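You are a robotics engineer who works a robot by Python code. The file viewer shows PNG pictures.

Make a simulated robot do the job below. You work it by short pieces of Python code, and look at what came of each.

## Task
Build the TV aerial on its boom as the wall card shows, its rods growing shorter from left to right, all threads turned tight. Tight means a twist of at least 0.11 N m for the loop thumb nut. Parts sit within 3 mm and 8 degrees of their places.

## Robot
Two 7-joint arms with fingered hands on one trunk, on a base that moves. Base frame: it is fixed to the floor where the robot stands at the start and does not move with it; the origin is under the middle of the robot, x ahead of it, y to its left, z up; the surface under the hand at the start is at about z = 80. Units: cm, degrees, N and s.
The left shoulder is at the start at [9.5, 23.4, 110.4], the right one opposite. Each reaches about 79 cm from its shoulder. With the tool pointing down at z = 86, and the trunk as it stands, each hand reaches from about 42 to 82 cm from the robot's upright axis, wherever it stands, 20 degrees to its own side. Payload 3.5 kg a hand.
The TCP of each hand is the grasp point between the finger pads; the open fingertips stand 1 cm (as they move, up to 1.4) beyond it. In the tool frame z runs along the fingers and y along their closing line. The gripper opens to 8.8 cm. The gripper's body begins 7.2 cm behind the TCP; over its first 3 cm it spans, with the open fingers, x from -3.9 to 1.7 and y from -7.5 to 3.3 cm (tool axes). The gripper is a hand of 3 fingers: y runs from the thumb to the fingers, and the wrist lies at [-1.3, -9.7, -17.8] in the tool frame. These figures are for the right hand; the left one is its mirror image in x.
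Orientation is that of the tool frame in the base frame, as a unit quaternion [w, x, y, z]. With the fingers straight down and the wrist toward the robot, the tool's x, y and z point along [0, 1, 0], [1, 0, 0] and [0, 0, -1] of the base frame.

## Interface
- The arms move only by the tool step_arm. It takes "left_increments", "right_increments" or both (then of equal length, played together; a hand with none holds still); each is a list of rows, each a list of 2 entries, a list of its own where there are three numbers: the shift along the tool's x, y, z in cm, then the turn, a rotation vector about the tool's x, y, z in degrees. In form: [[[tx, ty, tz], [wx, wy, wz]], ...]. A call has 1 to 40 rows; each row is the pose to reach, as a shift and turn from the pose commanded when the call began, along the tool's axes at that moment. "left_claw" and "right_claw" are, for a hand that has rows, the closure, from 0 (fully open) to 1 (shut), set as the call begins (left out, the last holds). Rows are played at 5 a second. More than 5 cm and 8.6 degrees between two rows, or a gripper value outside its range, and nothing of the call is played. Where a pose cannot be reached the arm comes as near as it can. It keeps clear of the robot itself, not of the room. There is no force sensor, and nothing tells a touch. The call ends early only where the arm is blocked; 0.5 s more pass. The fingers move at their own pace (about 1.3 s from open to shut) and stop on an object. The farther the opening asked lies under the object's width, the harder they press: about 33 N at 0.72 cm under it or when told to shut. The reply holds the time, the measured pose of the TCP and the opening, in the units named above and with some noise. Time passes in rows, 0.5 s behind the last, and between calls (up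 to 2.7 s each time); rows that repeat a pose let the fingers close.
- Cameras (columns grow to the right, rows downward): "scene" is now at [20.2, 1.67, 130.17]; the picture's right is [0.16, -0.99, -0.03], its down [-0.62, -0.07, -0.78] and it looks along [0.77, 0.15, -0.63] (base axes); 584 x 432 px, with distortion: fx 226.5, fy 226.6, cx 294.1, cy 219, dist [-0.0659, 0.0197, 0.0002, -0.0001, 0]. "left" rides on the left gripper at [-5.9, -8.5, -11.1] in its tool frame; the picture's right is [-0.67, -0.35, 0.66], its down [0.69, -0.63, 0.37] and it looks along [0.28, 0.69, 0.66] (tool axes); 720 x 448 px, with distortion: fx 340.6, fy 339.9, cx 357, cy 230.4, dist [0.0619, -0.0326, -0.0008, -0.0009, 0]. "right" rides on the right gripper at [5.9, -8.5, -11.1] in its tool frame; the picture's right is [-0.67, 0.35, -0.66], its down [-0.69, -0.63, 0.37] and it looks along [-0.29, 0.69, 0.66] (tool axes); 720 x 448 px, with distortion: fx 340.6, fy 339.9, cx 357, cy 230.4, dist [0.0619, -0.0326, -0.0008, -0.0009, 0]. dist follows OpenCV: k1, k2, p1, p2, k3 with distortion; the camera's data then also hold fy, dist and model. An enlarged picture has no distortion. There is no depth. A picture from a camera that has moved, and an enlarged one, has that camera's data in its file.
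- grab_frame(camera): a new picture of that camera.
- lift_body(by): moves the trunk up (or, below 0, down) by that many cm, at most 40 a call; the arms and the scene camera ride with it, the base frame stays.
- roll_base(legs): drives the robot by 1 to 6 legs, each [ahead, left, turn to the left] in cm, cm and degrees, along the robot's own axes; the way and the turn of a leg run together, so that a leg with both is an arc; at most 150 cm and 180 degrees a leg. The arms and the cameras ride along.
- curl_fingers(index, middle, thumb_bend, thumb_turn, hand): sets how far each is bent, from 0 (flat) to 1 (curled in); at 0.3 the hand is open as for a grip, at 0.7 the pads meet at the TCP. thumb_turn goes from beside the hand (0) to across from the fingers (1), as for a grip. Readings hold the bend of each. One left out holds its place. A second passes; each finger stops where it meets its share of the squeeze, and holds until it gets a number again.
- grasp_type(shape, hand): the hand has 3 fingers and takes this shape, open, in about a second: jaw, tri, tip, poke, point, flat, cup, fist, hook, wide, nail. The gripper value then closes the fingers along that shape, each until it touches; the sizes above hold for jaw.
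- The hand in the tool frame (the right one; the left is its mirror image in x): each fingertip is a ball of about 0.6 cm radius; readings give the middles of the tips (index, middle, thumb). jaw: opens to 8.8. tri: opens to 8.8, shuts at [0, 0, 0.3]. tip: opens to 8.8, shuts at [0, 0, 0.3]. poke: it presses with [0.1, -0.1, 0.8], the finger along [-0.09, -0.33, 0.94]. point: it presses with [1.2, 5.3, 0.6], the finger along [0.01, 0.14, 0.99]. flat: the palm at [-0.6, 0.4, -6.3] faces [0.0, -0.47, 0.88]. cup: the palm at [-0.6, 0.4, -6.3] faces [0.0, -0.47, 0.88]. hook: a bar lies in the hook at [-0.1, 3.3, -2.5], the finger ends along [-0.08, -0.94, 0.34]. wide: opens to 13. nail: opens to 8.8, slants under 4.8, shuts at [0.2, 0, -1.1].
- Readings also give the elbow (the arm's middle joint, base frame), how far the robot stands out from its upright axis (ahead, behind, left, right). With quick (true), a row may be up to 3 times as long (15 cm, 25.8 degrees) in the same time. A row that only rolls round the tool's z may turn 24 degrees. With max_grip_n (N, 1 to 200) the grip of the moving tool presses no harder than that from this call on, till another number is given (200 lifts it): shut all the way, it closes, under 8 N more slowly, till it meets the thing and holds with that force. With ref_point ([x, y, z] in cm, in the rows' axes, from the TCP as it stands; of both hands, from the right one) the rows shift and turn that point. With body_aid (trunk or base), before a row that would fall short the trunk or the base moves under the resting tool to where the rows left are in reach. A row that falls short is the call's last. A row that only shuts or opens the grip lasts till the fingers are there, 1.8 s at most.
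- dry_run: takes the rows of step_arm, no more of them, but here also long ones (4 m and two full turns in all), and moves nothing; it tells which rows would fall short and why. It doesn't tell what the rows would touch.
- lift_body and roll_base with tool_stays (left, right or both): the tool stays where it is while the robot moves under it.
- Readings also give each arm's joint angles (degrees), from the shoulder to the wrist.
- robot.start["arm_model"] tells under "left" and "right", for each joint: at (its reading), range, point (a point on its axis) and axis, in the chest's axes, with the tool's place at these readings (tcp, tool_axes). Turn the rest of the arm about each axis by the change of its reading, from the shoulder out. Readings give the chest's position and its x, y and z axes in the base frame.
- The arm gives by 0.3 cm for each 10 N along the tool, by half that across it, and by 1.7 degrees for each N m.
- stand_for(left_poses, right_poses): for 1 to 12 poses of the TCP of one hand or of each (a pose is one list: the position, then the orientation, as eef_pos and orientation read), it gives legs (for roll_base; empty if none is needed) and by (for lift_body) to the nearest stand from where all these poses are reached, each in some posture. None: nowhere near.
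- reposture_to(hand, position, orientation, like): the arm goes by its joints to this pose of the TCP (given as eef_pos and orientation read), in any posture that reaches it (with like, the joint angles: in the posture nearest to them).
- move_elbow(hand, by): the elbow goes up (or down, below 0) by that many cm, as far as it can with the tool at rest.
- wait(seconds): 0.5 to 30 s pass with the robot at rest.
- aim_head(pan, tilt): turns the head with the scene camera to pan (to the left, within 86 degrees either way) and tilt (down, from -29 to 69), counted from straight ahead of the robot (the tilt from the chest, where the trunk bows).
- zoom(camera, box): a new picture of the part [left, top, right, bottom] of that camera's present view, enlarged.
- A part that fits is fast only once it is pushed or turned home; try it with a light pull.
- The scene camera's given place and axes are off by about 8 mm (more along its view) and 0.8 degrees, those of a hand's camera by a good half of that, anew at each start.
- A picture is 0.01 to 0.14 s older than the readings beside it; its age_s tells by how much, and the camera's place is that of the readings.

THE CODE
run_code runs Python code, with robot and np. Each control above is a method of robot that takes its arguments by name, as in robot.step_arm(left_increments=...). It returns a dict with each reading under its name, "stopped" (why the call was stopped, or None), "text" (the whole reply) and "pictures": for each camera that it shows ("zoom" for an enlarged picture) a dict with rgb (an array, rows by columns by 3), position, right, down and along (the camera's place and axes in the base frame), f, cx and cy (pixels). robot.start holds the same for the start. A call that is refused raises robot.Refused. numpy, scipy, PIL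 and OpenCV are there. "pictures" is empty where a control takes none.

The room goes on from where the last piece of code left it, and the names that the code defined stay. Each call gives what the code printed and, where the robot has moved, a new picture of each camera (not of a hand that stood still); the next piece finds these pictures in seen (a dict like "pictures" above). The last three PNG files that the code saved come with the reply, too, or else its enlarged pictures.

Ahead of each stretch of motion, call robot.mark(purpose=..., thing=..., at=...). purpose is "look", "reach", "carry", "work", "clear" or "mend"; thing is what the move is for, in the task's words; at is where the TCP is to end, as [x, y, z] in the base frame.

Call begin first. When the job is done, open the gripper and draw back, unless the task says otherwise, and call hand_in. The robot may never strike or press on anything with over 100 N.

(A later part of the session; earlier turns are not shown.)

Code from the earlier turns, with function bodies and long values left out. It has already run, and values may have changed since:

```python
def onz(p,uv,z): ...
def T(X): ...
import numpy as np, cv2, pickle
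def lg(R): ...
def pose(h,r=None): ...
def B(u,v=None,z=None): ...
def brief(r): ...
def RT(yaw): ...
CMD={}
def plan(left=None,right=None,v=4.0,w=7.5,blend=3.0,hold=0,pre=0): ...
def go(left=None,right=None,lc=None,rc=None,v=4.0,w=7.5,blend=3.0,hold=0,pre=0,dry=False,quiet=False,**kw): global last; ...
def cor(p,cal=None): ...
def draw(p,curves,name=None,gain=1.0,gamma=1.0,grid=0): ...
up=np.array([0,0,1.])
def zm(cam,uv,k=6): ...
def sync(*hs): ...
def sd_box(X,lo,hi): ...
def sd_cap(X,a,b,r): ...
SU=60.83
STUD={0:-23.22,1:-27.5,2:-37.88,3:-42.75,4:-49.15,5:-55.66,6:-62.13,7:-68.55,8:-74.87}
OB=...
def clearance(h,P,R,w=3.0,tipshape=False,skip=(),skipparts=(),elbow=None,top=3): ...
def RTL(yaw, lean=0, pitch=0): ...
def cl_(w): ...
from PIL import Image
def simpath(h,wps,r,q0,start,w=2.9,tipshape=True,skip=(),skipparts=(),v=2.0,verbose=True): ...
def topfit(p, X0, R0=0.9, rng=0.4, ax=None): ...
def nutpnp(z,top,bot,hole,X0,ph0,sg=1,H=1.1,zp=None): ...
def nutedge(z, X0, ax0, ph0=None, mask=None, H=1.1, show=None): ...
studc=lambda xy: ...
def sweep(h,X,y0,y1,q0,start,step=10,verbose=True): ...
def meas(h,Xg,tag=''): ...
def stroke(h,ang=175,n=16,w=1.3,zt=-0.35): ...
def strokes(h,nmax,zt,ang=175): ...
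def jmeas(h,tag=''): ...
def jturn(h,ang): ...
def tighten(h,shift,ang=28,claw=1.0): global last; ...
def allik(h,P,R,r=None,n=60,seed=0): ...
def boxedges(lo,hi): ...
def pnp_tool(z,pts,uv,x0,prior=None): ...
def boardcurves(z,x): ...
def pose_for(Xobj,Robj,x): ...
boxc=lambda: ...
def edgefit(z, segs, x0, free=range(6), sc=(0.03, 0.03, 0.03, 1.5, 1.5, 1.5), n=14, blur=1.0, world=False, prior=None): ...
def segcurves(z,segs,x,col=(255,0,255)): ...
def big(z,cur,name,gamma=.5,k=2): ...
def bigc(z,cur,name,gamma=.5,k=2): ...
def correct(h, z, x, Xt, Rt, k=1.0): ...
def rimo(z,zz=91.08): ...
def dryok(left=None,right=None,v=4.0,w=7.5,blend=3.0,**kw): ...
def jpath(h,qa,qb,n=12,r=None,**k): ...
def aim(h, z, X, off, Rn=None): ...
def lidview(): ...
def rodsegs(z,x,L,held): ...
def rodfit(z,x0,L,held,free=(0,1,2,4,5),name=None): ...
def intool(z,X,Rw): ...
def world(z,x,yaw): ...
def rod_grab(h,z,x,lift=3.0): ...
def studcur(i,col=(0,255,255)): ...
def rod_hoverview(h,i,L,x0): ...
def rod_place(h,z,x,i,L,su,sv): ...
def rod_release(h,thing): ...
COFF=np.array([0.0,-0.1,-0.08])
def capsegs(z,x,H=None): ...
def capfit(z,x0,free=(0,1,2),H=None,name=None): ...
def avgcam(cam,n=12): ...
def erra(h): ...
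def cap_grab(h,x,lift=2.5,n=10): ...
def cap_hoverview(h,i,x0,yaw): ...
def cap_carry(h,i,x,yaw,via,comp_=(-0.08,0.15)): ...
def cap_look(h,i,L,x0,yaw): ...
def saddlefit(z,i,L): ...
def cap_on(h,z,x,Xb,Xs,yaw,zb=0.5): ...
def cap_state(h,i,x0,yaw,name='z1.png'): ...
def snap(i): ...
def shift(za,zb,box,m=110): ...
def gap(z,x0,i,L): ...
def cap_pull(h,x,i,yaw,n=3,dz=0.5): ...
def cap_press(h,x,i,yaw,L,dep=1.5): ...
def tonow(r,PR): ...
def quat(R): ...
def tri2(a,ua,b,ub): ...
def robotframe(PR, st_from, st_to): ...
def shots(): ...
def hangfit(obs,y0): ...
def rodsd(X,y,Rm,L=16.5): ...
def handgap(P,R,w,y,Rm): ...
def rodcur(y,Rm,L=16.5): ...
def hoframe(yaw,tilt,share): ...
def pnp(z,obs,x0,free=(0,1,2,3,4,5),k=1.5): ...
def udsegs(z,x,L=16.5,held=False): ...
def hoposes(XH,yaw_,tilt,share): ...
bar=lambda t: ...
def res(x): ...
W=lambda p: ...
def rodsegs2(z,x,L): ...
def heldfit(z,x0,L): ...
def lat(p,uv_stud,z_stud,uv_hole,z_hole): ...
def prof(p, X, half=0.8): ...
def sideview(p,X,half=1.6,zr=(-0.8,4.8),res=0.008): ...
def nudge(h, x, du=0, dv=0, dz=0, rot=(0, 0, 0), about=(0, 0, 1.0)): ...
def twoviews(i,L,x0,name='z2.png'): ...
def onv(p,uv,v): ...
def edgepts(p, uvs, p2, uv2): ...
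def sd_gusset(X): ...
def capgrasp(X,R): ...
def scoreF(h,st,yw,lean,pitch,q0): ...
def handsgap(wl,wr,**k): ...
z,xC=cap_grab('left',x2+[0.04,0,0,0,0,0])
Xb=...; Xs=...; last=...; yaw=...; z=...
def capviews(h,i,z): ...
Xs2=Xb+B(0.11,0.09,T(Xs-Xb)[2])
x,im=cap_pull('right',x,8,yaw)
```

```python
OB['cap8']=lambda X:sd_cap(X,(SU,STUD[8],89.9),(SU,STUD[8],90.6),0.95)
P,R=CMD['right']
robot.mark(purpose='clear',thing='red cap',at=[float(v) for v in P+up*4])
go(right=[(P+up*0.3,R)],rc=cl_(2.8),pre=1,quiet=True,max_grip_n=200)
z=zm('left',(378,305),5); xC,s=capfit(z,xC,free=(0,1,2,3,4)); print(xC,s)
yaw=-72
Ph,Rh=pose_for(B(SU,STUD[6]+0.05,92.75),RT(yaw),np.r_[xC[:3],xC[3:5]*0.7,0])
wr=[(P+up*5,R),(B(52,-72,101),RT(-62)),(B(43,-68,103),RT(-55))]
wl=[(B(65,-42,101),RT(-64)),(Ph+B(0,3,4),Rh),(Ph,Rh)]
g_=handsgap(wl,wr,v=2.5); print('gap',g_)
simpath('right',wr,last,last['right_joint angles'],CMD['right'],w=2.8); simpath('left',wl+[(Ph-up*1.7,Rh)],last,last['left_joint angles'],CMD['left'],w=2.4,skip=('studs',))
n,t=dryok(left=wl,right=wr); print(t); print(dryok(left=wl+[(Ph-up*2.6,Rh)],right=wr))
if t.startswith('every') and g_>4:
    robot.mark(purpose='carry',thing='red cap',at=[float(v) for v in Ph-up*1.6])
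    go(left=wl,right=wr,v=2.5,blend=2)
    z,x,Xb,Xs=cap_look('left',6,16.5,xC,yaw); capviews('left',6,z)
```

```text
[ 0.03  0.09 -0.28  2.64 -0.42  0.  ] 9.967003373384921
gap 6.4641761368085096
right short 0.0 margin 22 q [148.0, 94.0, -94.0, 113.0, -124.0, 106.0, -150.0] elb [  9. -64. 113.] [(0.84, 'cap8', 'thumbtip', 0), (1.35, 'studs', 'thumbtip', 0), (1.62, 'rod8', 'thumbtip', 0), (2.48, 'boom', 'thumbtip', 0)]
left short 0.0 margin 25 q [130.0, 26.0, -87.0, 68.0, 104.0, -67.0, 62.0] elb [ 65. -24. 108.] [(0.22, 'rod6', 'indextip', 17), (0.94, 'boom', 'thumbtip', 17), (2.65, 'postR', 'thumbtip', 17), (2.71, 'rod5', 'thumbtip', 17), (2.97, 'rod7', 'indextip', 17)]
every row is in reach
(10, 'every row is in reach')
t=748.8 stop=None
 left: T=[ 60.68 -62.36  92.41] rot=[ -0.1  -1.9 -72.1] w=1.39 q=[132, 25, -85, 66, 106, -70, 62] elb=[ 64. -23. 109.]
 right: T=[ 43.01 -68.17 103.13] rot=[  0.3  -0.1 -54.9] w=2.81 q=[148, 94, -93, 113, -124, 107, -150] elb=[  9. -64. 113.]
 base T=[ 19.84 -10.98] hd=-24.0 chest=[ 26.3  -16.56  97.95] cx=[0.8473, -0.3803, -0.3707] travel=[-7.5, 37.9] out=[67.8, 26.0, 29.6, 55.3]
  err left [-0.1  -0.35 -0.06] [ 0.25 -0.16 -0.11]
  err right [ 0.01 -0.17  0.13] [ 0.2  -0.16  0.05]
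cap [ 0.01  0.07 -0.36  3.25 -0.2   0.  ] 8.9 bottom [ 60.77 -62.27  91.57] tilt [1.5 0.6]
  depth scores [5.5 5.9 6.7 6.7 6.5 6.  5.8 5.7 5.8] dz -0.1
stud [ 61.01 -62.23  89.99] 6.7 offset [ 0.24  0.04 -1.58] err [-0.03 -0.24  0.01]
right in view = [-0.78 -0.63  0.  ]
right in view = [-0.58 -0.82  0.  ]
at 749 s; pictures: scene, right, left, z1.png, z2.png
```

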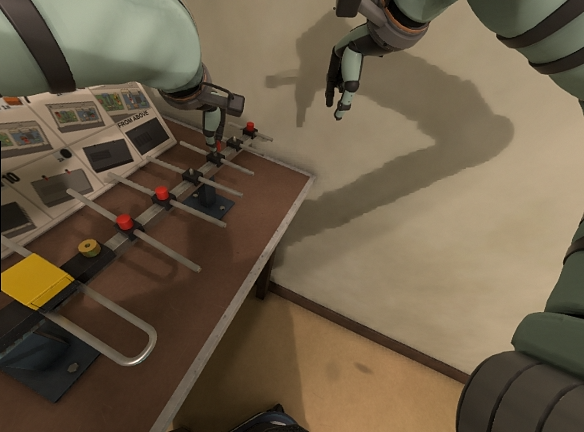

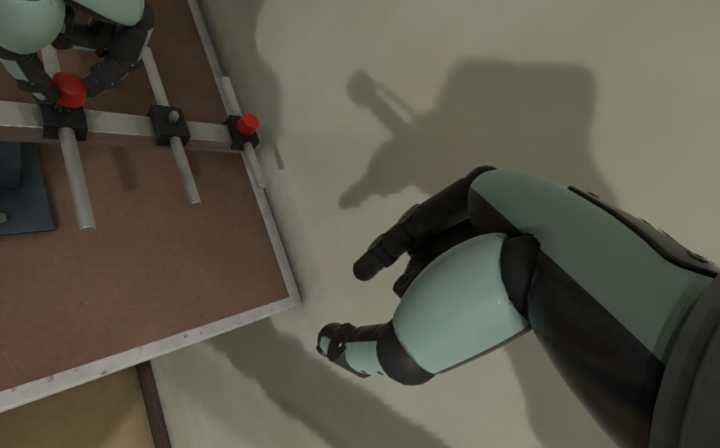

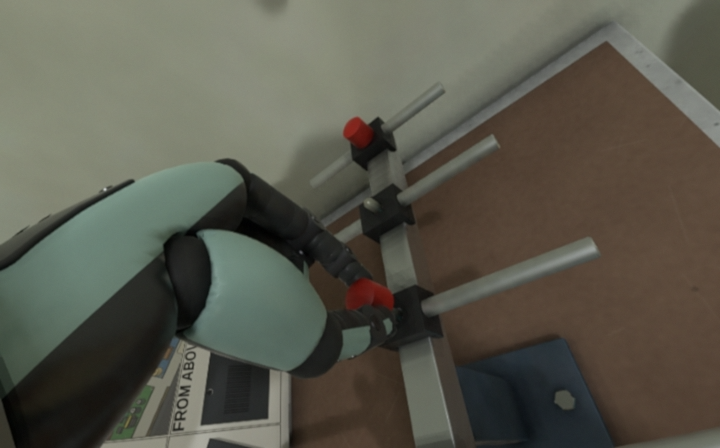

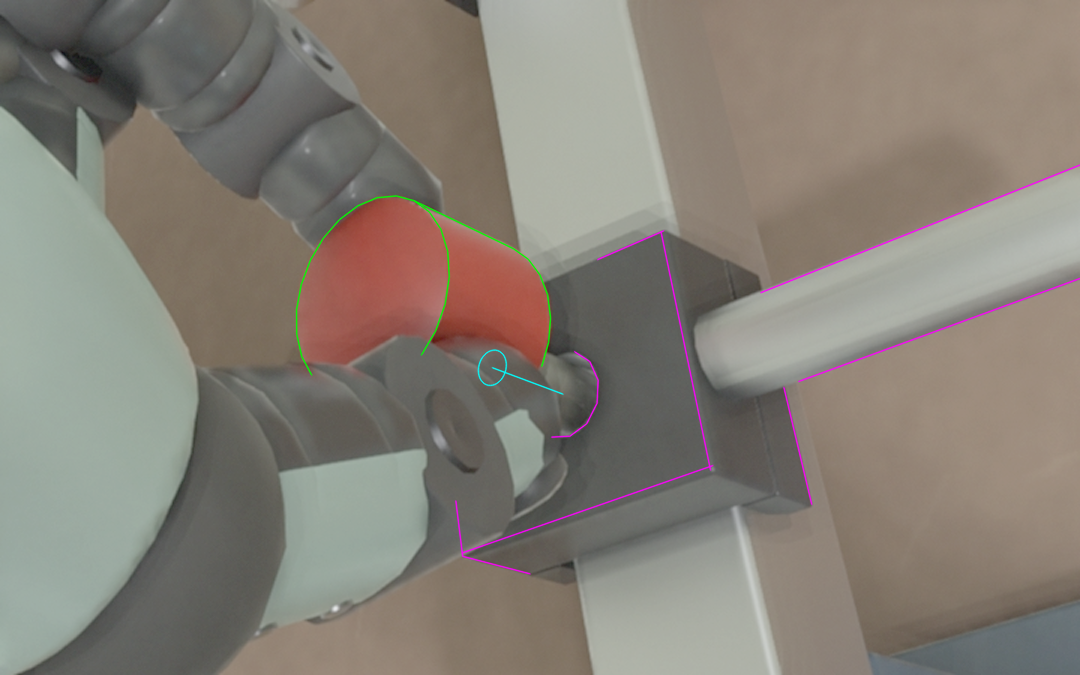

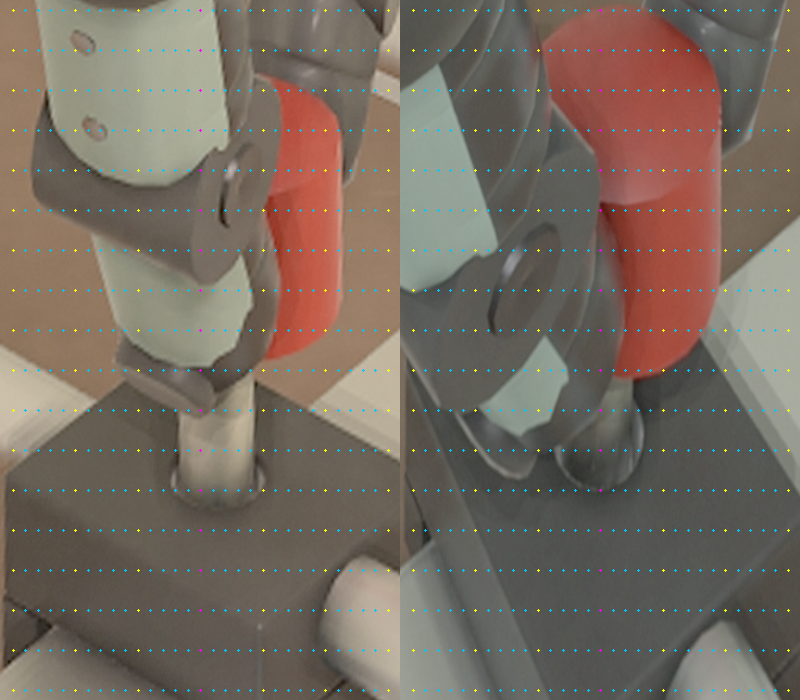

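```python
import inspect
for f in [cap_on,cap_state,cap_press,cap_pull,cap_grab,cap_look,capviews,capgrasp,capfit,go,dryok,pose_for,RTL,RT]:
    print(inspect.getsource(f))
print(COFF)
print(brief() if callable(brief) else brief)
```

```text
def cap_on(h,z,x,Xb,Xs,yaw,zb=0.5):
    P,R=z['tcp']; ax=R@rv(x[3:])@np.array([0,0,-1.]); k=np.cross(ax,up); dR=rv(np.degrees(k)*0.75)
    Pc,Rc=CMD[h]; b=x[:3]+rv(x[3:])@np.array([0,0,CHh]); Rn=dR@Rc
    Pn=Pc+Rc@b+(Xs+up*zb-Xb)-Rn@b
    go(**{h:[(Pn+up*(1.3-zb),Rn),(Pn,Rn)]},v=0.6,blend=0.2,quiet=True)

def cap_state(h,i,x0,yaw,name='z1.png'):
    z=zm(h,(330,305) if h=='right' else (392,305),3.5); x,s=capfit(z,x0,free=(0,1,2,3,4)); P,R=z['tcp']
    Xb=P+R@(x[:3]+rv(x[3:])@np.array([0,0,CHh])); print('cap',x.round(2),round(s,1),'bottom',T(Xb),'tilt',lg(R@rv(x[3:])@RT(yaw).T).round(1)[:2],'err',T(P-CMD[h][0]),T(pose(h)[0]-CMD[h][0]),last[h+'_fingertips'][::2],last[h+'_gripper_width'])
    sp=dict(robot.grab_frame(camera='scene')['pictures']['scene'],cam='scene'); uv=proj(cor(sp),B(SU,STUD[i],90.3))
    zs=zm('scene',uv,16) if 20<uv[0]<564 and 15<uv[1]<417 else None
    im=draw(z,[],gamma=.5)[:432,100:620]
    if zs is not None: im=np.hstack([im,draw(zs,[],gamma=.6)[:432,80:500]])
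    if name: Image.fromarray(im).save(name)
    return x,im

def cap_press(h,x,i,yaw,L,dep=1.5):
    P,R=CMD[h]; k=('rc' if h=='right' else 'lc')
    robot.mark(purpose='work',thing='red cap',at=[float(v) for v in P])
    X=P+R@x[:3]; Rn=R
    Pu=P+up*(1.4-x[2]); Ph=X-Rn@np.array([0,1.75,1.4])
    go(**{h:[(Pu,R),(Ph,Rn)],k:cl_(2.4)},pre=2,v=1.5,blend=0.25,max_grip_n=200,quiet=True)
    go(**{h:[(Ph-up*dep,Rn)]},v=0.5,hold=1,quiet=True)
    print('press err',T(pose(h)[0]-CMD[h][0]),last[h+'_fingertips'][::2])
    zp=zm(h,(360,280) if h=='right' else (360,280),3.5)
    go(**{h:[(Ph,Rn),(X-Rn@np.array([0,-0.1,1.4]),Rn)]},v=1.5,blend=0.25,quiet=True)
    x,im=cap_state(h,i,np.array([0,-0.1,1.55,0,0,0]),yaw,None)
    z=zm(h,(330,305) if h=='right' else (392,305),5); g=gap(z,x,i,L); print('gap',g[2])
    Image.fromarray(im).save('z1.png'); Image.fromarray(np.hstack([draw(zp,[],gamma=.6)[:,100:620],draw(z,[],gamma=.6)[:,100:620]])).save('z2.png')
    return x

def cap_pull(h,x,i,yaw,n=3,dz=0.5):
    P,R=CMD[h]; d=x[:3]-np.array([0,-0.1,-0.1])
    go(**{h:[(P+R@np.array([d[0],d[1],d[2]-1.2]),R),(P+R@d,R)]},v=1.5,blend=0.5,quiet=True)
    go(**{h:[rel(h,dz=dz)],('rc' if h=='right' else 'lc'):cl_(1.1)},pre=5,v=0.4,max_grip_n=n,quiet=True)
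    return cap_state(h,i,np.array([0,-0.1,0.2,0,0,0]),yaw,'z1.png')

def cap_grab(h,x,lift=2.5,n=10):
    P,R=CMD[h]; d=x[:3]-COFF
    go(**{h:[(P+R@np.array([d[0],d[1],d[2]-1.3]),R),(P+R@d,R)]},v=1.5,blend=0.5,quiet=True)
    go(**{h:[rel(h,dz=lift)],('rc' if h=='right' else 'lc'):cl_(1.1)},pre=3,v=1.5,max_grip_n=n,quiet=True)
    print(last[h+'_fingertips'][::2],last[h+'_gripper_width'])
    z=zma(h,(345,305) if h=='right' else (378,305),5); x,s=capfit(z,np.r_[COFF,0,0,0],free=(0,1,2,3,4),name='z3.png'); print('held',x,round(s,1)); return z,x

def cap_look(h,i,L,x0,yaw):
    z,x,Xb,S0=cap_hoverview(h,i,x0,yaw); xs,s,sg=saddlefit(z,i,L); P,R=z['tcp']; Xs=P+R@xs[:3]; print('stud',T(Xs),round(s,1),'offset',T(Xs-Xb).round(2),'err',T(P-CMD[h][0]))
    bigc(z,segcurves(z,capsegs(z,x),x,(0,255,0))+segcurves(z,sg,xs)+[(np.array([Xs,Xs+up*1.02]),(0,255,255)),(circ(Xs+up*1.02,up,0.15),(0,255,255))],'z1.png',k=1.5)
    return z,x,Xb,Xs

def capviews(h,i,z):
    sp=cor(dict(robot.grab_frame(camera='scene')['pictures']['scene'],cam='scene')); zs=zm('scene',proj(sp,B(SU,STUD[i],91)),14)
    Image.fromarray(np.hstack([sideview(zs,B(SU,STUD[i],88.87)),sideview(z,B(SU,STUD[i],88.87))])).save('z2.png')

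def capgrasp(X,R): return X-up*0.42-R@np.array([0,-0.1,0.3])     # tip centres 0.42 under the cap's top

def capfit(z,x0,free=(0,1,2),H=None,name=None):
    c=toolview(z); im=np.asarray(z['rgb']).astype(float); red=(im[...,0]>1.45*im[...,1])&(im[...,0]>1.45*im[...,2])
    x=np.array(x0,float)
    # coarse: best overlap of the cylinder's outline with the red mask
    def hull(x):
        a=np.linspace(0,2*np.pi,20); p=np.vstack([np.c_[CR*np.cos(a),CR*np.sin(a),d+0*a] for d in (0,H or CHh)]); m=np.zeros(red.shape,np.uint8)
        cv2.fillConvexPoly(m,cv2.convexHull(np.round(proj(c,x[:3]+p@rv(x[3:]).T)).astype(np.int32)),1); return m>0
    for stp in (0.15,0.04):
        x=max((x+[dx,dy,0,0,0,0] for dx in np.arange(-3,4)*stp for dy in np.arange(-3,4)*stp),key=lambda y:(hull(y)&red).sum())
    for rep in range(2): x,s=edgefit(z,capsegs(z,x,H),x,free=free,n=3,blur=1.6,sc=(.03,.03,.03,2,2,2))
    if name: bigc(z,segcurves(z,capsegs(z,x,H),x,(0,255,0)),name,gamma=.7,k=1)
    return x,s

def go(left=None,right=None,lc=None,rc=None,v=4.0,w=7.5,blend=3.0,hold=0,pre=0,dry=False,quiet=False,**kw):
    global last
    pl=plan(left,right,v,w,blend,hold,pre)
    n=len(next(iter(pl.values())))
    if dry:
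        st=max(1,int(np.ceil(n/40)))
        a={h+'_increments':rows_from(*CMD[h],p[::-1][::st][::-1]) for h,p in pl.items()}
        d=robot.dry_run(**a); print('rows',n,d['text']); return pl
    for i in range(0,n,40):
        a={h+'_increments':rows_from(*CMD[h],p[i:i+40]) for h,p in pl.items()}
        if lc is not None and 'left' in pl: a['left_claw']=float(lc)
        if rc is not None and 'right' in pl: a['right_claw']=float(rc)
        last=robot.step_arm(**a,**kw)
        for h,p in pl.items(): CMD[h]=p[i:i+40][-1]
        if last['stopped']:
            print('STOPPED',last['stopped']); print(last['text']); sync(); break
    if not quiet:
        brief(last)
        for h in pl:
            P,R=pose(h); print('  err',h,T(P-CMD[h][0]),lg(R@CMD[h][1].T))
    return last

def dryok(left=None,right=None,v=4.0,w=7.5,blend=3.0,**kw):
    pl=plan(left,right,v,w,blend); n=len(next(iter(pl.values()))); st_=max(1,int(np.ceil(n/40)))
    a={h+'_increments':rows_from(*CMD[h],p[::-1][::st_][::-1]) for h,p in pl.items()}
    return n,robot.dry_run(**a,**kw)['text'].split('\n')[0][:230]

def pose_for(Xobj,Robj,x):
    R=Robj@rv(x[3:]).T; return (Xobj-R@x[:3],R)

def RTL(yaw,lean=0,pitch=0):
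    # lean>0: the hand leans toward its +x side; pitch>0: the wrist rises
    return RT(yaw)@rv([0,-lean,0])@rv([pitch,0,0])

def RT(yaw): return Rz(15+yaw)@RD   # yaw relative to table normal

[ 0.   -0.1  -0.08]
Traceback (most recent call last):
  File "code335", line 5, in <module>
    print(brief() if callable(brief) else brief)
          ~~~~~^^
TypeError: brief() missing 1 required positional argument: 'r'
at 749 s; pictures: none, as the robot has not moved
```

```python
print(x,T(Xb),T(Xs),yaw,T(CMD['left'][0]))
robot.mark(purpose='carry',thing='red cap',at=[float(v) for v in B(SU,STUD[6],91.0)])
cap_on('left',z,x,Xb,Xb+B(0.22,0.04,T(Xs-Xb)[2]),yaw,zb=0.17)
x,im=cap_state('left',6,x,yaw)
```

```text
[ 0.01  0.07 -0.36  3.25 -0.2   0.  ] [ 60.77 -62.27  91.57] [ 61.01 -62.23  89.99] -72 [ 60.78 -62.01  92.47]
cap [-0.01  0.05 -0.35  2.82 -0.95  0.  ] 9.1 bottom [ 60.77 -62.17  90.17] tilt [-0.6  0.5] err [-0.21 -0.18  0.03] [-0.15 -0.04  0.11] [[-0.09, 1.11, 0.19], [-0.11, -1.08, 0.18]] 1.46
at 750 s; pictures: scene, left, z1.png
```

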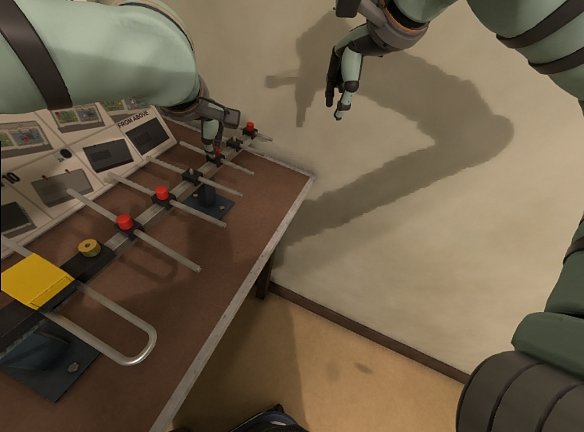

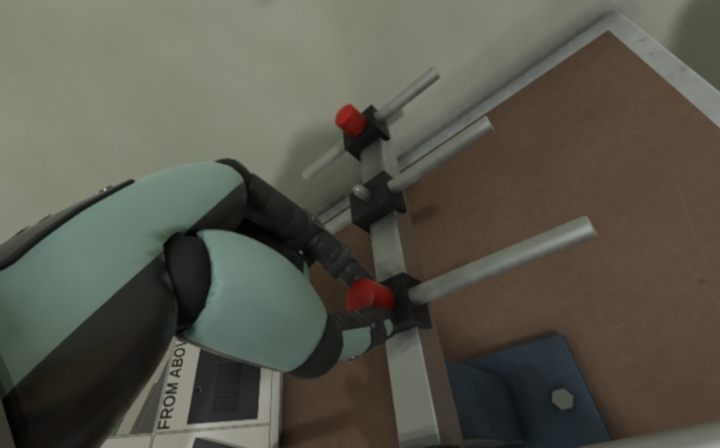

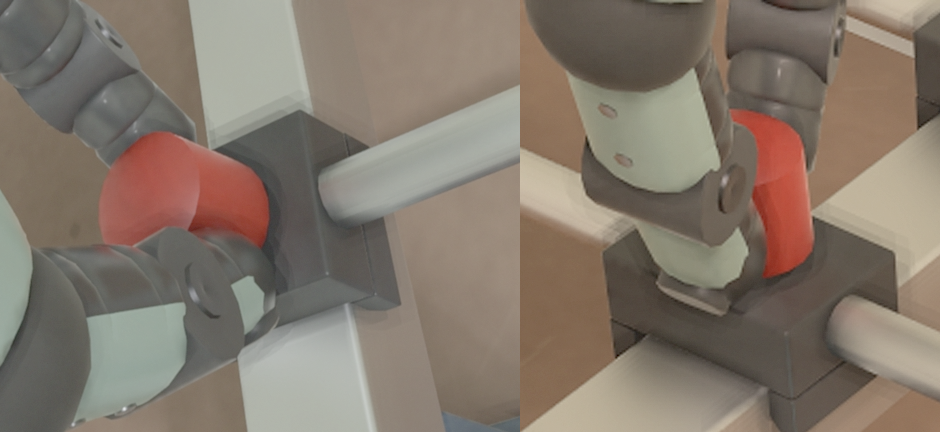

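```python
x=cap_press('left',x,6,yaw,16.5,dep=1.55)
```

```text
press err [-0.19 -0.11  1.23] [[0.06, 1.78, 0.32], [0.01, -1.86, 0.19]]
cap [-0.16 -0.09  1.48  3.63 -0.19  0.  ] 8.7 bottom [ 60.71 -62.22  90.07] tilt [0.5 0.4] err [-0.13 -0.19  0.01] [-0.01 -0.09 -0.08] [[0.06, 1.78, 0.32], [0.01, -1.86, 0.19]] 2.62
gap 0.09380151047569374
at 755 s; pictures: scene, left, z1.png, z2.png
```

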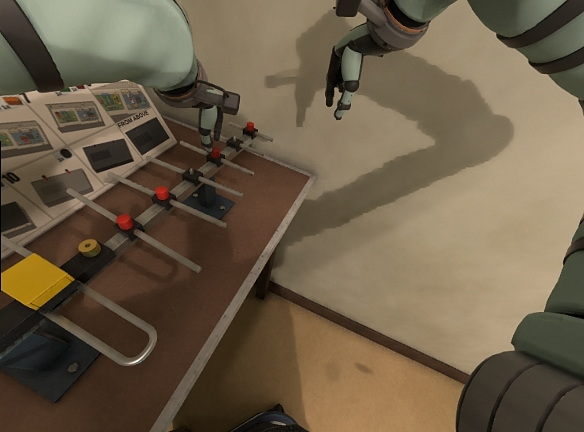

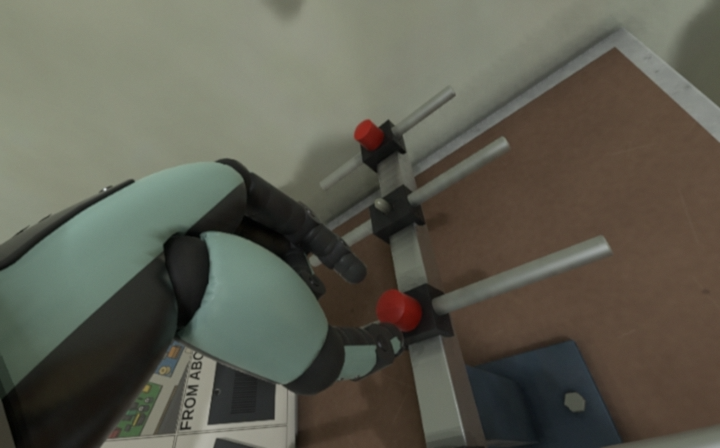

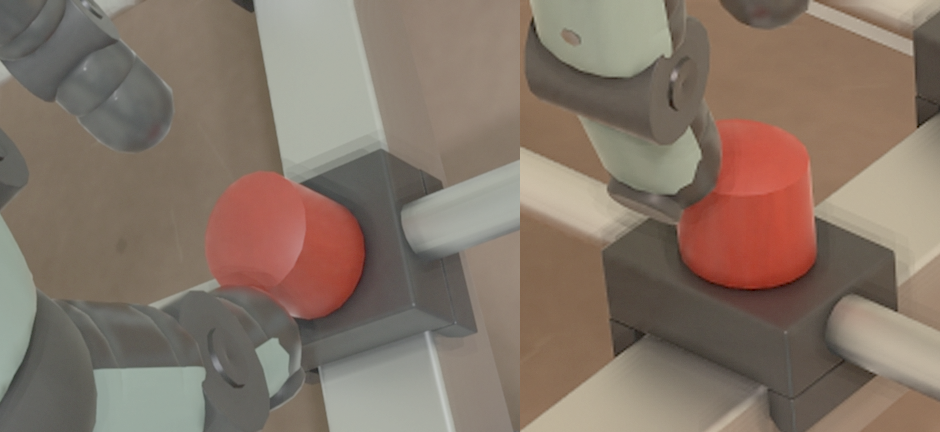

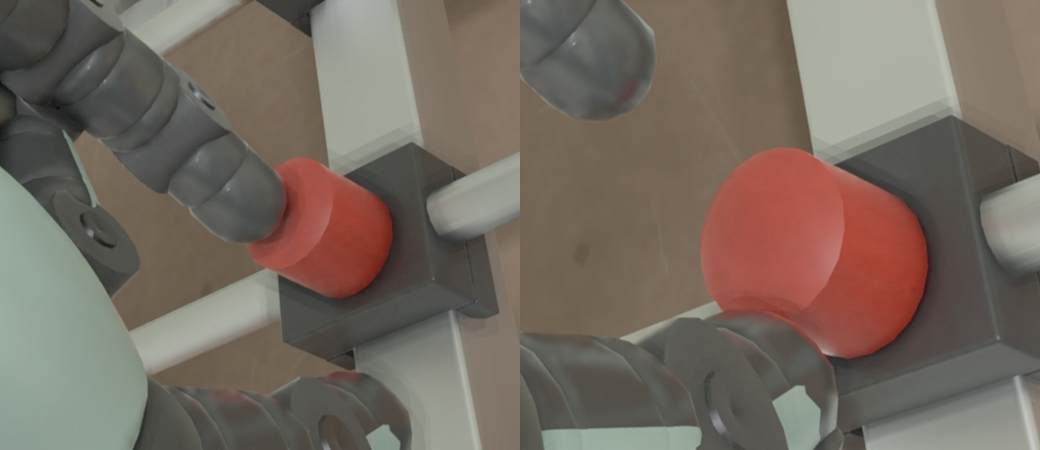

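```python
x,im=cap_pull('left',x,6,yaw)
```

```text
cap [ 0.06 -0.24  0.19  4.06 -0.39  0.  ] 8.5 bottom [ 60.82 -62.19  90.06] tilt [0.7 0.8] err [-0.03 -0.3  -0.21] [ 0.02 -0.22 -0.04] [[-0.04, 1.07, 0.3], [0.06, -1.49, 0.15]] 1.57
at 759 s; pictures: scene, left, z1.png
```

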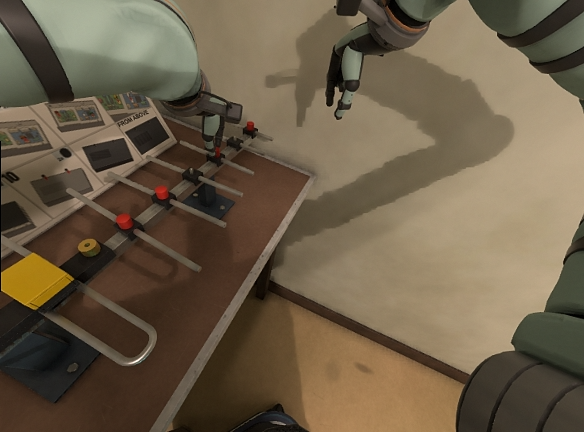

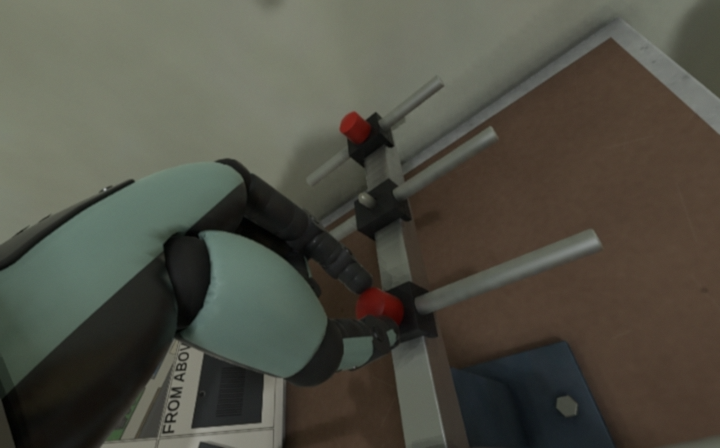

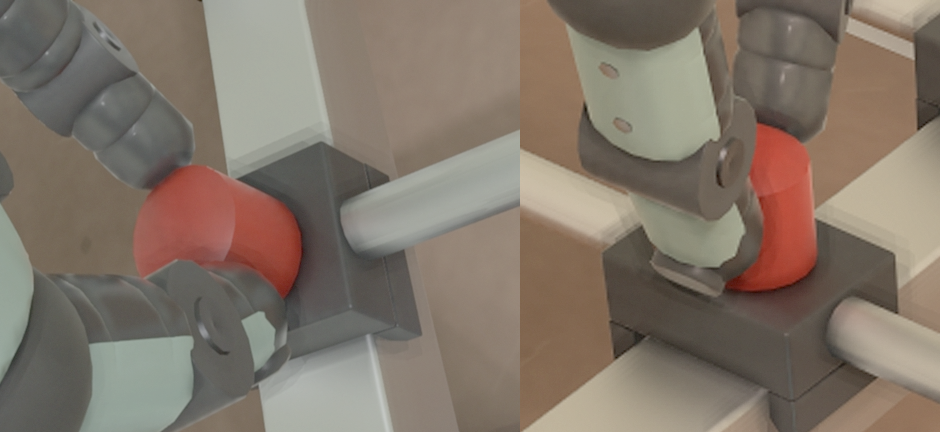

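```python
XF=B(102.95,-35.0,81.27); RF=RTL(-85,-20,-5); PF=capgrasp(XF,RF); print(T(PF), T(RF[:,0]),T(RF[:,1]),T(RF[:,2]))
print(clearance('left',PF,RF,2.8,True,top=8))
P0,R0=CMD['left']
wps=[(P0+up*5,R0),(B(64,-45,100),RT(-68)),(B(74,-20,100),RTL(-65,-5,0)),(B(92,-20,97),RTL(-72,-12,0)),(B(102,-26,90),RTL(-83,-18,-4)),(PF+B(0,2.0,4.0),RF),(PF+up*1.9,RF)]
q=simpath('left',wps,last,last['left_joint angles'],CMD['left'],w=2.8)
print(dryok(left=wps))
```

```text
[102.85 -35.08  81.14] [0.94 0.08 0.34] [ 0.06 -1.    0.08] [ 0.35 -0.06 -0.94]
[(0.12, 'table', 'thumbtip'), (2.24, 'card', 'wrist'), (2.76, 'backwall', 'middle'), (3.07, 'gusset', 'index'), (3.34, 'cardbase', 'thumbtip'), (5.06, 'brass', 'thenar'), (11.71, 'greyblock', 'camera'), (13.95, 'rod1', 'camera')]
left short 0.0 margin 18 q [105.0, 62.0, -85.0, 48.0, 134.0, -50.0, -41.0] elb [ 76.  -5. 101.] [(1.3, 'studs', 'thumbtip', 0), (1.48, 'card', 'wrist', 48), (1.53, 'rod6', 'thumbtip', 0), (2.02, 'table', 'thumbtip', 48), (2.39, 'boom', 'thumbtip', 0), (2.76, 'backwall', 'middle', 46)]
(25, 'every row is in reach')
at 759 s; pictures: scene
```

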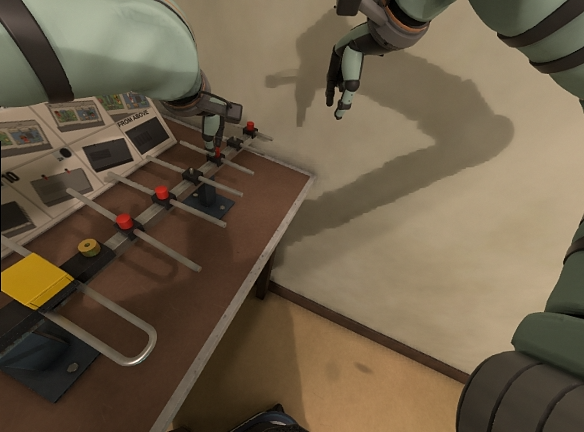

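```python
res=[]
for yw in range(-100,-59,5):
  for ln in range(-26,-7,2):
    for pt in range(-20,6,5):
      R=RTL(yw,ln,pt); P=capgrasp(XF,R)
      c=min(min(clearance('left',P+d,R,2.8,True,skip=('table',),top=1)) for d in (up*0,up*1.9+B(0,0.3,0)))
      t=clearance('left',P,R,2.8,True,skip=[k for k in OB if k!='table'],top=1)[0][0]
      res.append((c[0],yw,ln,pt,c[1],c[2],t,round(T(R[:,1])[2],2)))
res.sort(reverse=True)
for r_ in res[:25]: print(r_)
print()
for r_ in [r for r in res if abs(r[-1])<0.1][:12]: print(r_)
```

```text
(2.93, -80, -22, -20, 'cardbase', 'thumbtip', -0.33, np.float64(0.32))
(2.91, -80, -22, -15, 'gusset', 'index', -0.18, np.float64(0.24))
(2.9, -80, -20, -20, 'backwall', 'middle', -0.34, np.float64(0.32))
(2.89, -85, -22, -15, 'backwall', 'wrist', -0.18, np.float64(0.24))
(2.88, -85, -24, -20, 'gusset', 'index', -0.32, np.float64(0.31))
(2.81, -85, -22, -10, 'card', 'wrist', -0.03, np.float64(0.16))
(2.78, -80, -20, -15, 'backwall', 'middle', -0.19, np.float64(0.24))
(2.76, -80, -24, -20, 'gusset', 'index', -0.32, np.float64(0.31))
(2.74, -80, -18, -20, 'backwall', 'middle', -0.34, np.float64(0.33))
(2.71, -75, -20, -20, 'cardbase', 'thumbtip', -0.34, np.float64(0.32))
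(2.68, -75, -22, -20, 'cardbase', 'thumbtip', -0.33, np.float64(0.32))
(2.66, -85, -20, -10, 'backwall', 'wrist', -0.03, np.float64(0.16))
(2.66, -85, -24, -15, 'gusset', 'index', -0.18, np.float64(0.24))
(2.65, -80, -24, -15, 'gusset', 'index', -0.18, np.float64(0.24))
(2.65, -85, -26, -20, 'gusset', 'index', -0.31, np.float64(0.31))
(2.64, -75, -24, -20, 'cardbase', 'thumb', -0.32, np.float64(0.31))
(2.63, -80, -18, -15, 'backwall', 'middle', -0.19, np.float64(0.25))
(2.6, -75, -18, -20, 'backwall', 'middle', -0.34, np.float64(0.33))
(2.52, -80, -26, -20, 'gusset', 'index', -0.31, np.float64(0.31))
(2.52, -85, -22, -20, 'backwall', 'wrist', -0.33, np.float64(0.32))
(2.52, -90, -24, -10, 'gusset', 'index', -0.03, np.float64(0.16))
(2.51, -85, -24, -10, 'card', 'wrist', -0.03, np.float64(0.16))
(2.51, -90, -26, -15, 'gusset', 'index', -0.17, np.float64(0.23))
(2.5, -75, -20, -15, 'card', 'wrist', -0.19, np.float64(0.24))
(2.48, -80, -18, -10, 'card', 'wrist', -0.04, np.float64(0.17))

(2.26, -90, -22, -5, 'card', 'wrist', 0.12, np.float64(0.08))
(2.1, -95, -26, -5, 'gusset', 'index', 0.13, np.float64(0.08))
(2.09, -95, -24, -5, 'backwall', 'wrist', 0.12, np.float64(0.08))
(2.03, -85, -18, -5, 'card', 'wrist', 0.12, np.float64(0.08))
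(1.95, -80, -14, -5, 'card', 'wrist', 0.12, np.float64(0.08))
(1.95, -90, -24, -5, 'card', 'wrist', 0.12, np.float64(0.08))
(1.93, -90, -20, -5, 'backwall', 'wrist', 0.12, np.float64(0.08))
(1.87, -100, -26, 0, 'gusset', 'index', 0.21, np.float64(0.0))
(1.72, -85, -16, -5, 'backwall', 'wrist', 0.12, np.float64(0.08))
(1.69, -100, -24, 0, 'backwall', 'wrist', 0.21, np.float64(0.0))
(1.66, -85, -20, -5, 'card', 'wrist', 0.12, np.float64(0.08))
(1.66, -90, -26, -5, 'card', 'wrist', 0.13, np.float64(0.08))
at 759 s; pictures: none, as the robot has not moved
```

```python
OB['cap6']=lambda X:sd_box(X,(SU-0.8,STUD[6]-0.8,89.9),(SU+0.8,STUD[6]+0.8,91.35))
RF=RTL(-85,-19,-6); PF=capgrasp(XF,RF)
print(clearance('left',PF,RF,2.8,True,top=6))
P0,R0=CMD['left']
Pw=PF+B(0.0,7.5,6.0)
wps=[(P0+up*4,R0),(B(64,-45,100),RT(-68)),(B(74,-20,100),RTL(-65,-5,0)),(B(92,-19,96),RTL(-74,-12,-2)),(Pw,RF)]
q=simpath('left',wps+[(PF+B(0,1.5,3.2),RF),(PF+up*1.9,RF),(PF,RF)],last,last['left_joint angles'],CMD['left'],w=2.8)
print(dryok(left=wps+[(PF+up*1.9,RF),(PF,RF)]))
robot.mark(purpose='reach',thing='red cap',at=[float(v) for v in PF])
go(left=wps,lc=cl_(2.8),pre=2,v=3.5,max_grip_n=200)
last=robot.aim_head(pan=12,tilt=22); sync()
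```

```text
[(0.09, 'table', 'thumbtip'), (2.56, 'backwall', 'wrist'), (2.7, 'card', 'wrist'), (3.18, 'gusset', 'index'), (3.35, 'cardbase', 'thumbtip'), (4.99, 'brass', 'thenar')]
left short 0.0 margin 18 q [104.0, 62.0, -87.0, 47.0, 138.0, -47.0, -46.0] elb [ 76.  -6. 100.] [(0.09, 'table', 'thumbtip', 48), (0.59, 'cap6', 'thumbtip', 0), (1.3, 'studs', 'thumbtip', 0), (1.54, 'rod6', 'thumbtip', 0), (2.08, 'card', 'wrist', 46), (2.39, 'boom', 'thumbtip', 0), (2.56, 'backwall', 'wrist', 43)]
(26, 'every row is in reach')
t=766.6 stop=None
 left: T=[102.83 -27.66  86.97] rot=[ 15.5 -15.4 -85. ] w=2.98 q=[107, 77, -84, 60, 138, -54, -41] elb=[ 75.   2. 103.]
 right: T=[ 43.1  -68.11 103.18] rot=[  0.2   0.  -54.9] w=2.81 q=[148, 94, -93, 113, -124, 107, -150] elb=[  9. -64. 113.]
 base T=[ 19.84 -10.98] hd=-24.0 chest=[ 26.43 -16.47  97.92] cx=[0.8466, -0.3806, -0.372] travel=[-7.5, 37.9] out=[77.9, 26.0, 52.4, 55.1]
  err left [-0.03 -0.08 -0.17] [0.01 0.03 0.07]
at 768 s; pictures: scene, left
```

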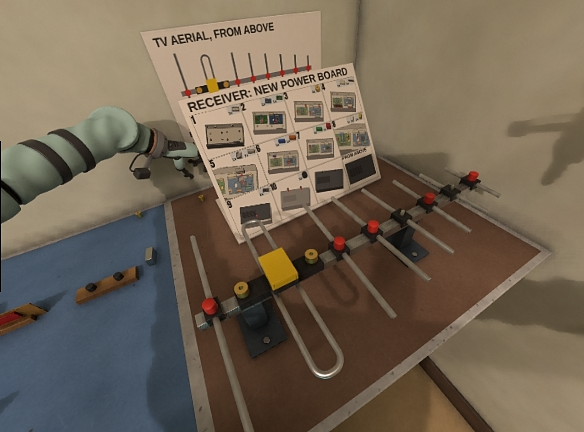

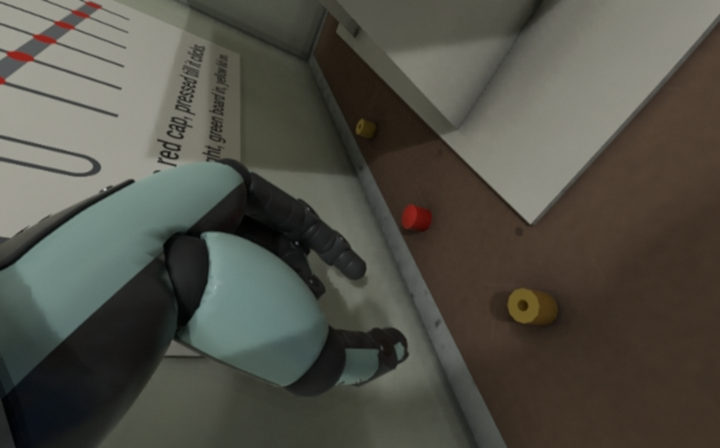

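```python
z=zm('left',(416,218),5); x,s=capfit(z,intool(z,XF,RT(-85))*1.0,free=(0,1),name='z1.png'); P,R=z['tcp']; print(T(P+R@x[:3]),s)
# on-plane estimate
zc=cor(z); 
im=np.asarray(z['rgb']).astype(float)
zf=zm('left',(360,224),1.0); cf=cor(zf)
for uv,zz,nm in [((531,224),80.0,'base corner'),((531,222),80.3,'base corner top'),((457,129),80.3,'gusset foot'),((310,62),80.0,'wall corner'),((470,447),80.0,'wall foot'),((400,252),80,'wall foot2'),((524,306),81.5,'brass')]:
    print(nm,T(onz(cor(dict(seen['left'],cam='left')),uv,zz)).round(2))
sp=cor(dict(robot.grab_frame(camera='scene')['pictures']['scene'],cam='scene'))
zs=zm('scene',(160,150),3.2); Image.fromarray(draw(zs,[],gamma=.7)).save('z2.png')
```

```text
[103.01 -35.22  81.31] 9.292766397350935
base corner [ 98.06 -29.26  80.  ]
base corner top [ 97.9  -29.14  80.3 ]
gusset foot [ 97.35 -37.48  80.3 ]
wall corner [106.66 -79.69  80.  ]
wall foot [107.34 -23.23  80.  ]
wall foot2 [106.14 -35.28  80.  ]
brass [ 99.99 -25.86  81.5 ]
at 768 s; pictures: z1.png, z2.png
```

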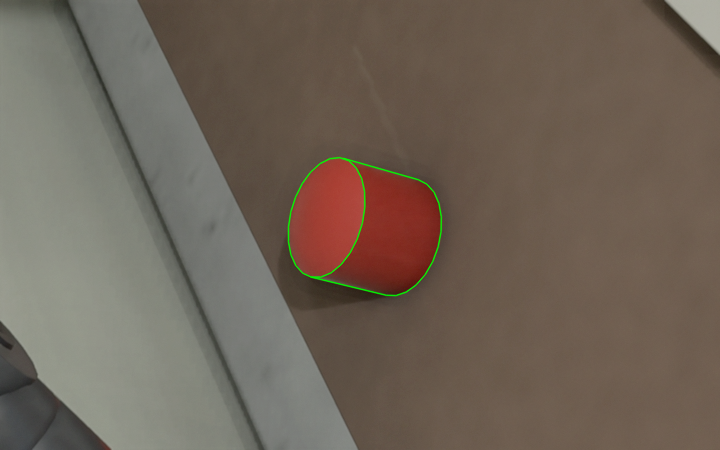

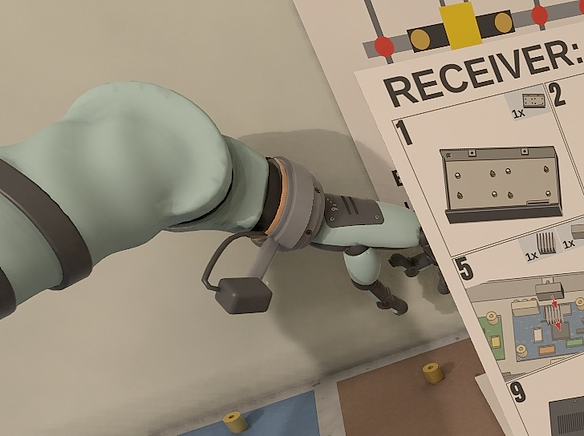

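```python
XF=B(103.0,-35.2,81.29); PF=capgrasp(XF,RF)
wps=[(PF+B(0,2.0,3.2),RF),(PF+B(0,0.0,1.9),RF)]
q=simpath('left',wps+[(PF,RF)],last,last['left_joint angles'],CMD['left'],w=2.8)
go(left=wps,v=2.0,blend=1.0)
z=zm('left',(392,305),3.5); x,s=capfit(z,intool(z,XF,RT(-85)),free=(0,1)); P,R=z['tcp']; print(x,T(P+R@x[:3]),s)
x2,s=capfit(z,x,free=(0,1,2),name='z1.png'); print(x2,T(P+R@x2[:3]),s)
zs=zm('scene',(170,150),3.2); Image.fromarray(draw(zs,[],gamma=.7)).save('z2.png')
```

```text
left short 0.0 margin 26 q [103.0, 61.0, -85.0, 46.0, 136.0, -48.0, -45.0] elb [ 76.  -6. 100.] [(0.11, 'table', 'thumbtip', 7), (2.02, 'card', 'wrist', 5), (2.51, 'backwall', 'wrist', 4)]
t=769.9 stop=None
 left: T=[102.77 -35.37  83.21] rot=[ 15.5 -15.4 -85. ] w=2.98 q=[106, 63, -86, 48, 136, -50, -42] elb=[ 76.  -5. 101.]
 right: T=[ 43.08 -68.11 103.19] rot=[  0.3  -0.1 -54.9] w=2.81 q=[148, 94, -93, 113, -124, 107, -150] elb=[  9. -64. 113.]
 base T=[ 19.85 -10.97] hd=-24.0 chest=[ 26.45 -16.51  97.89] cx=[0.8464, -0.3805, -0.3726] travel=[-7.5, 37.9] out=[82.8, 26.0, 46.8, 55.2]
  err left [-0.14 -0.1   0.15] [0.01 0.03 0.07]
[ -0.41  -0.34   1.75   5.94 -18.87  -0.92] [102.97 -35.16  81.28] 8.865961347620448
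[ -0.37  -0.29   1.84   5.94 -18.87  -0.92] [103.03 -35.21  81.21] 8.951547440509131
at 770 s; pictures: scene, left, z1.png, z2.png
```

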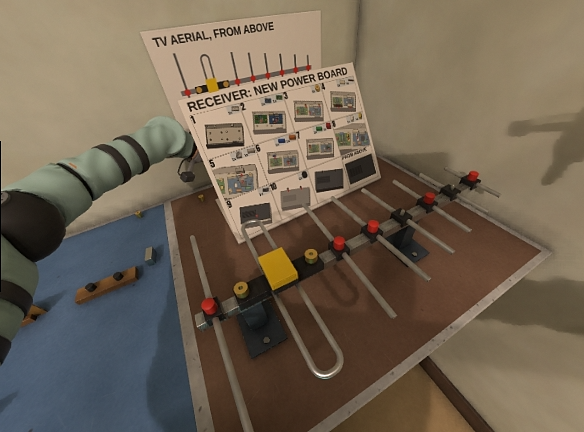

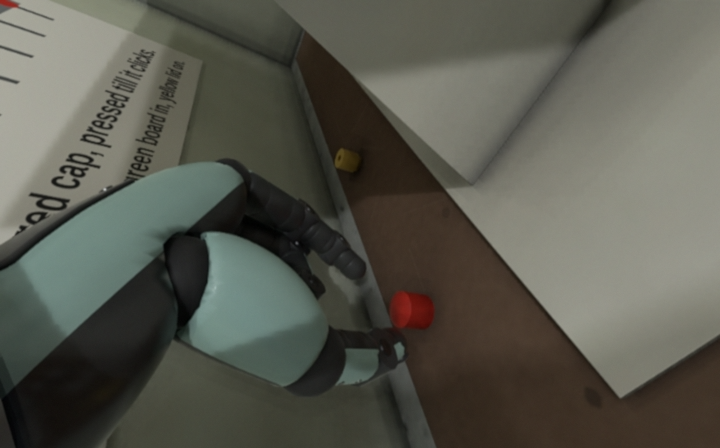

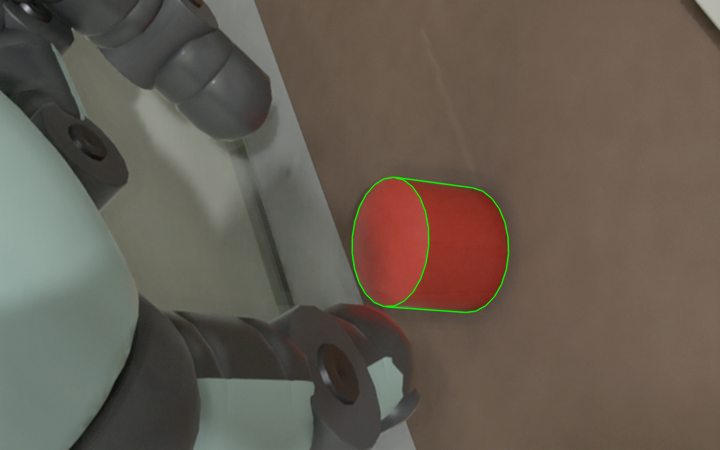

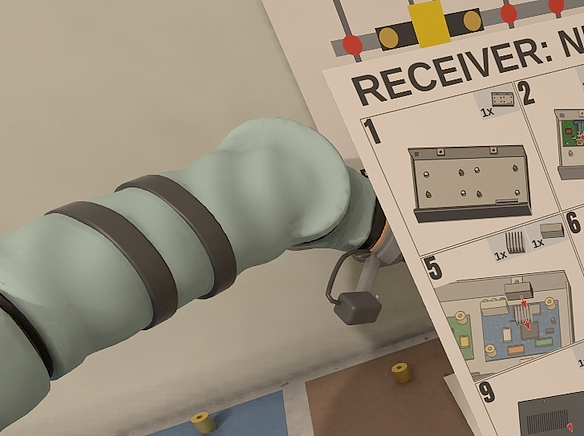

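```python
P,R=CMD['left']; co=np.array([0,-0.1,0.3])+R.T@up*0.38; print(co)
xm=(x+x2)/2; d=xm[:3]-co; Pg=P+R@d; print(T(Pg))
go(left=[(Pg+up*1.2,R),(Pg,R)],v=1.5,blend=0.5,quiet=True)
print('err',T(pose('left')[0]-CMD['left'][0]))
go(left=[(Pg+up*1.0,R),(Pg+B(0,1.2,2.8),R)],lc=cl_(1.1),pre=3,v=1.5,blend=0.8,max_grip_n=10,quiet=True)
print(last['left_fingertips'][::2],last['left_gripper_width'])
z=zm('left',(385,305),5); x,s=capfit(z,np.r_[co,xm[3:]],free=(0,1,2,3,4),name='z3.png'); print('held',x,round(s,1))
```

```text
[ 0.12 -0.06 -0.06]
[103.02 -35.21  81.13]
err [-0.05 -0.22  0.15]
[[-0.11, 0.97, 0.4], [0.0, -1.25, 0.23]] 0.98
held [  0.08  -0.22  -0.25   5.54 -18.16  -0.92] 9.0
at 774 s; pictures: scene, left, z3.png
```

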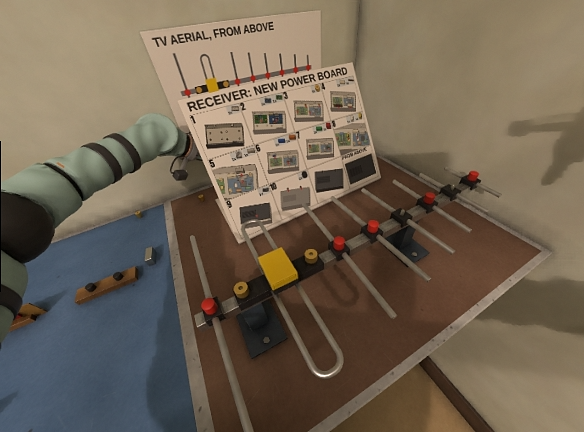

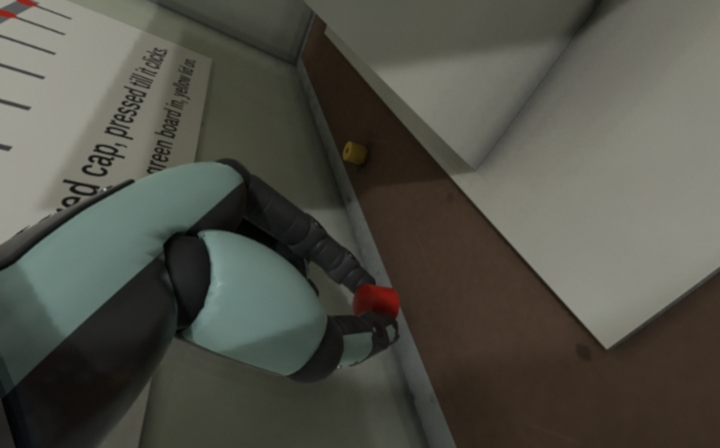

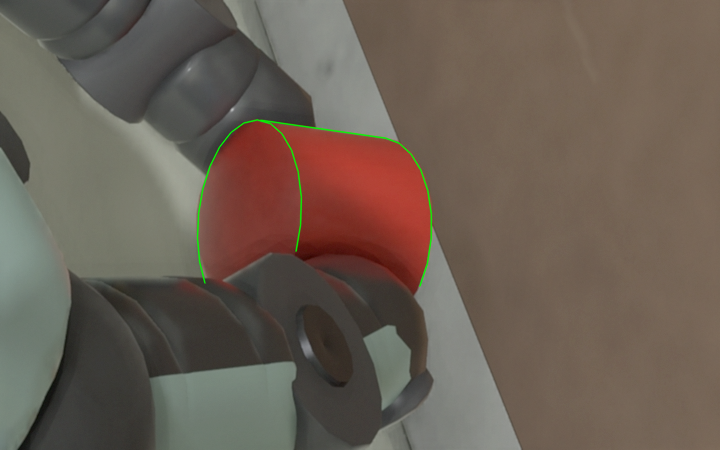

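```python
xF=x.copy(); yaw=-72
Ph,Rh=pose_for(B(SU,STUD[5]+0.05,92.75),RT(yaw),np.r_[x[:3],x[3:5],0]); print(T(Ph),lg(Rh@RT(yaw).T))
print(clearance('left',Ph-up*1.5,Rh,1.5,True,top=6))
wps=[(PF+B(0,8.5,6.5),RF),(B(92,-18,96),RTL(-76,-17,-4)),(B(74,-20,100),RTL(-68,-17,-4)),(B(64,-42,99),Rh),(Ph+up*2.5,Rh),(Ph,Rh)]
q=simpath('left',wps,last,last['left_joint angles'],CMD['left'],w=1.5)
print(dryok(left=wps+[(Ph-up*1.6,Rh)]))
pl=plan(left=wps); print(min(np.linalg.norm(p[0]-CMD['right'][0]) for p in pl['left']))
```

```text
[ 60.91 -55.84  92.51] [  5.24 -18.24   0.  ]
[(0.12, 'rod5', 'thumbtip'), (0.18, 'studs', 'thumbtip'), (1.12, 'boom', 'thumbtip'), (2.81, 'cap6', 'index'), (3.03, 'postR', 'indextip'), (3.23, 'cap4', 'thumbtip')]
left short 0.0 margin 11 q [132.0, 33.0, -85.0, 90.0, 93.0, -86.0, 79.0] elb [ 67. -21. 110.] [(0.8, 'studs', 'thumbtip', 43), (1.62, 'rod5', 'thumbtip', 43), (2.4, 'backwall', 'wrist', 0), (2.62, 'boom', 'thumbtip', 43), (2.67, 'card', 'wrist', 0)]
(24, 'every row is in reach')
23.505042922988448
at 774 s; pictures: scene
```

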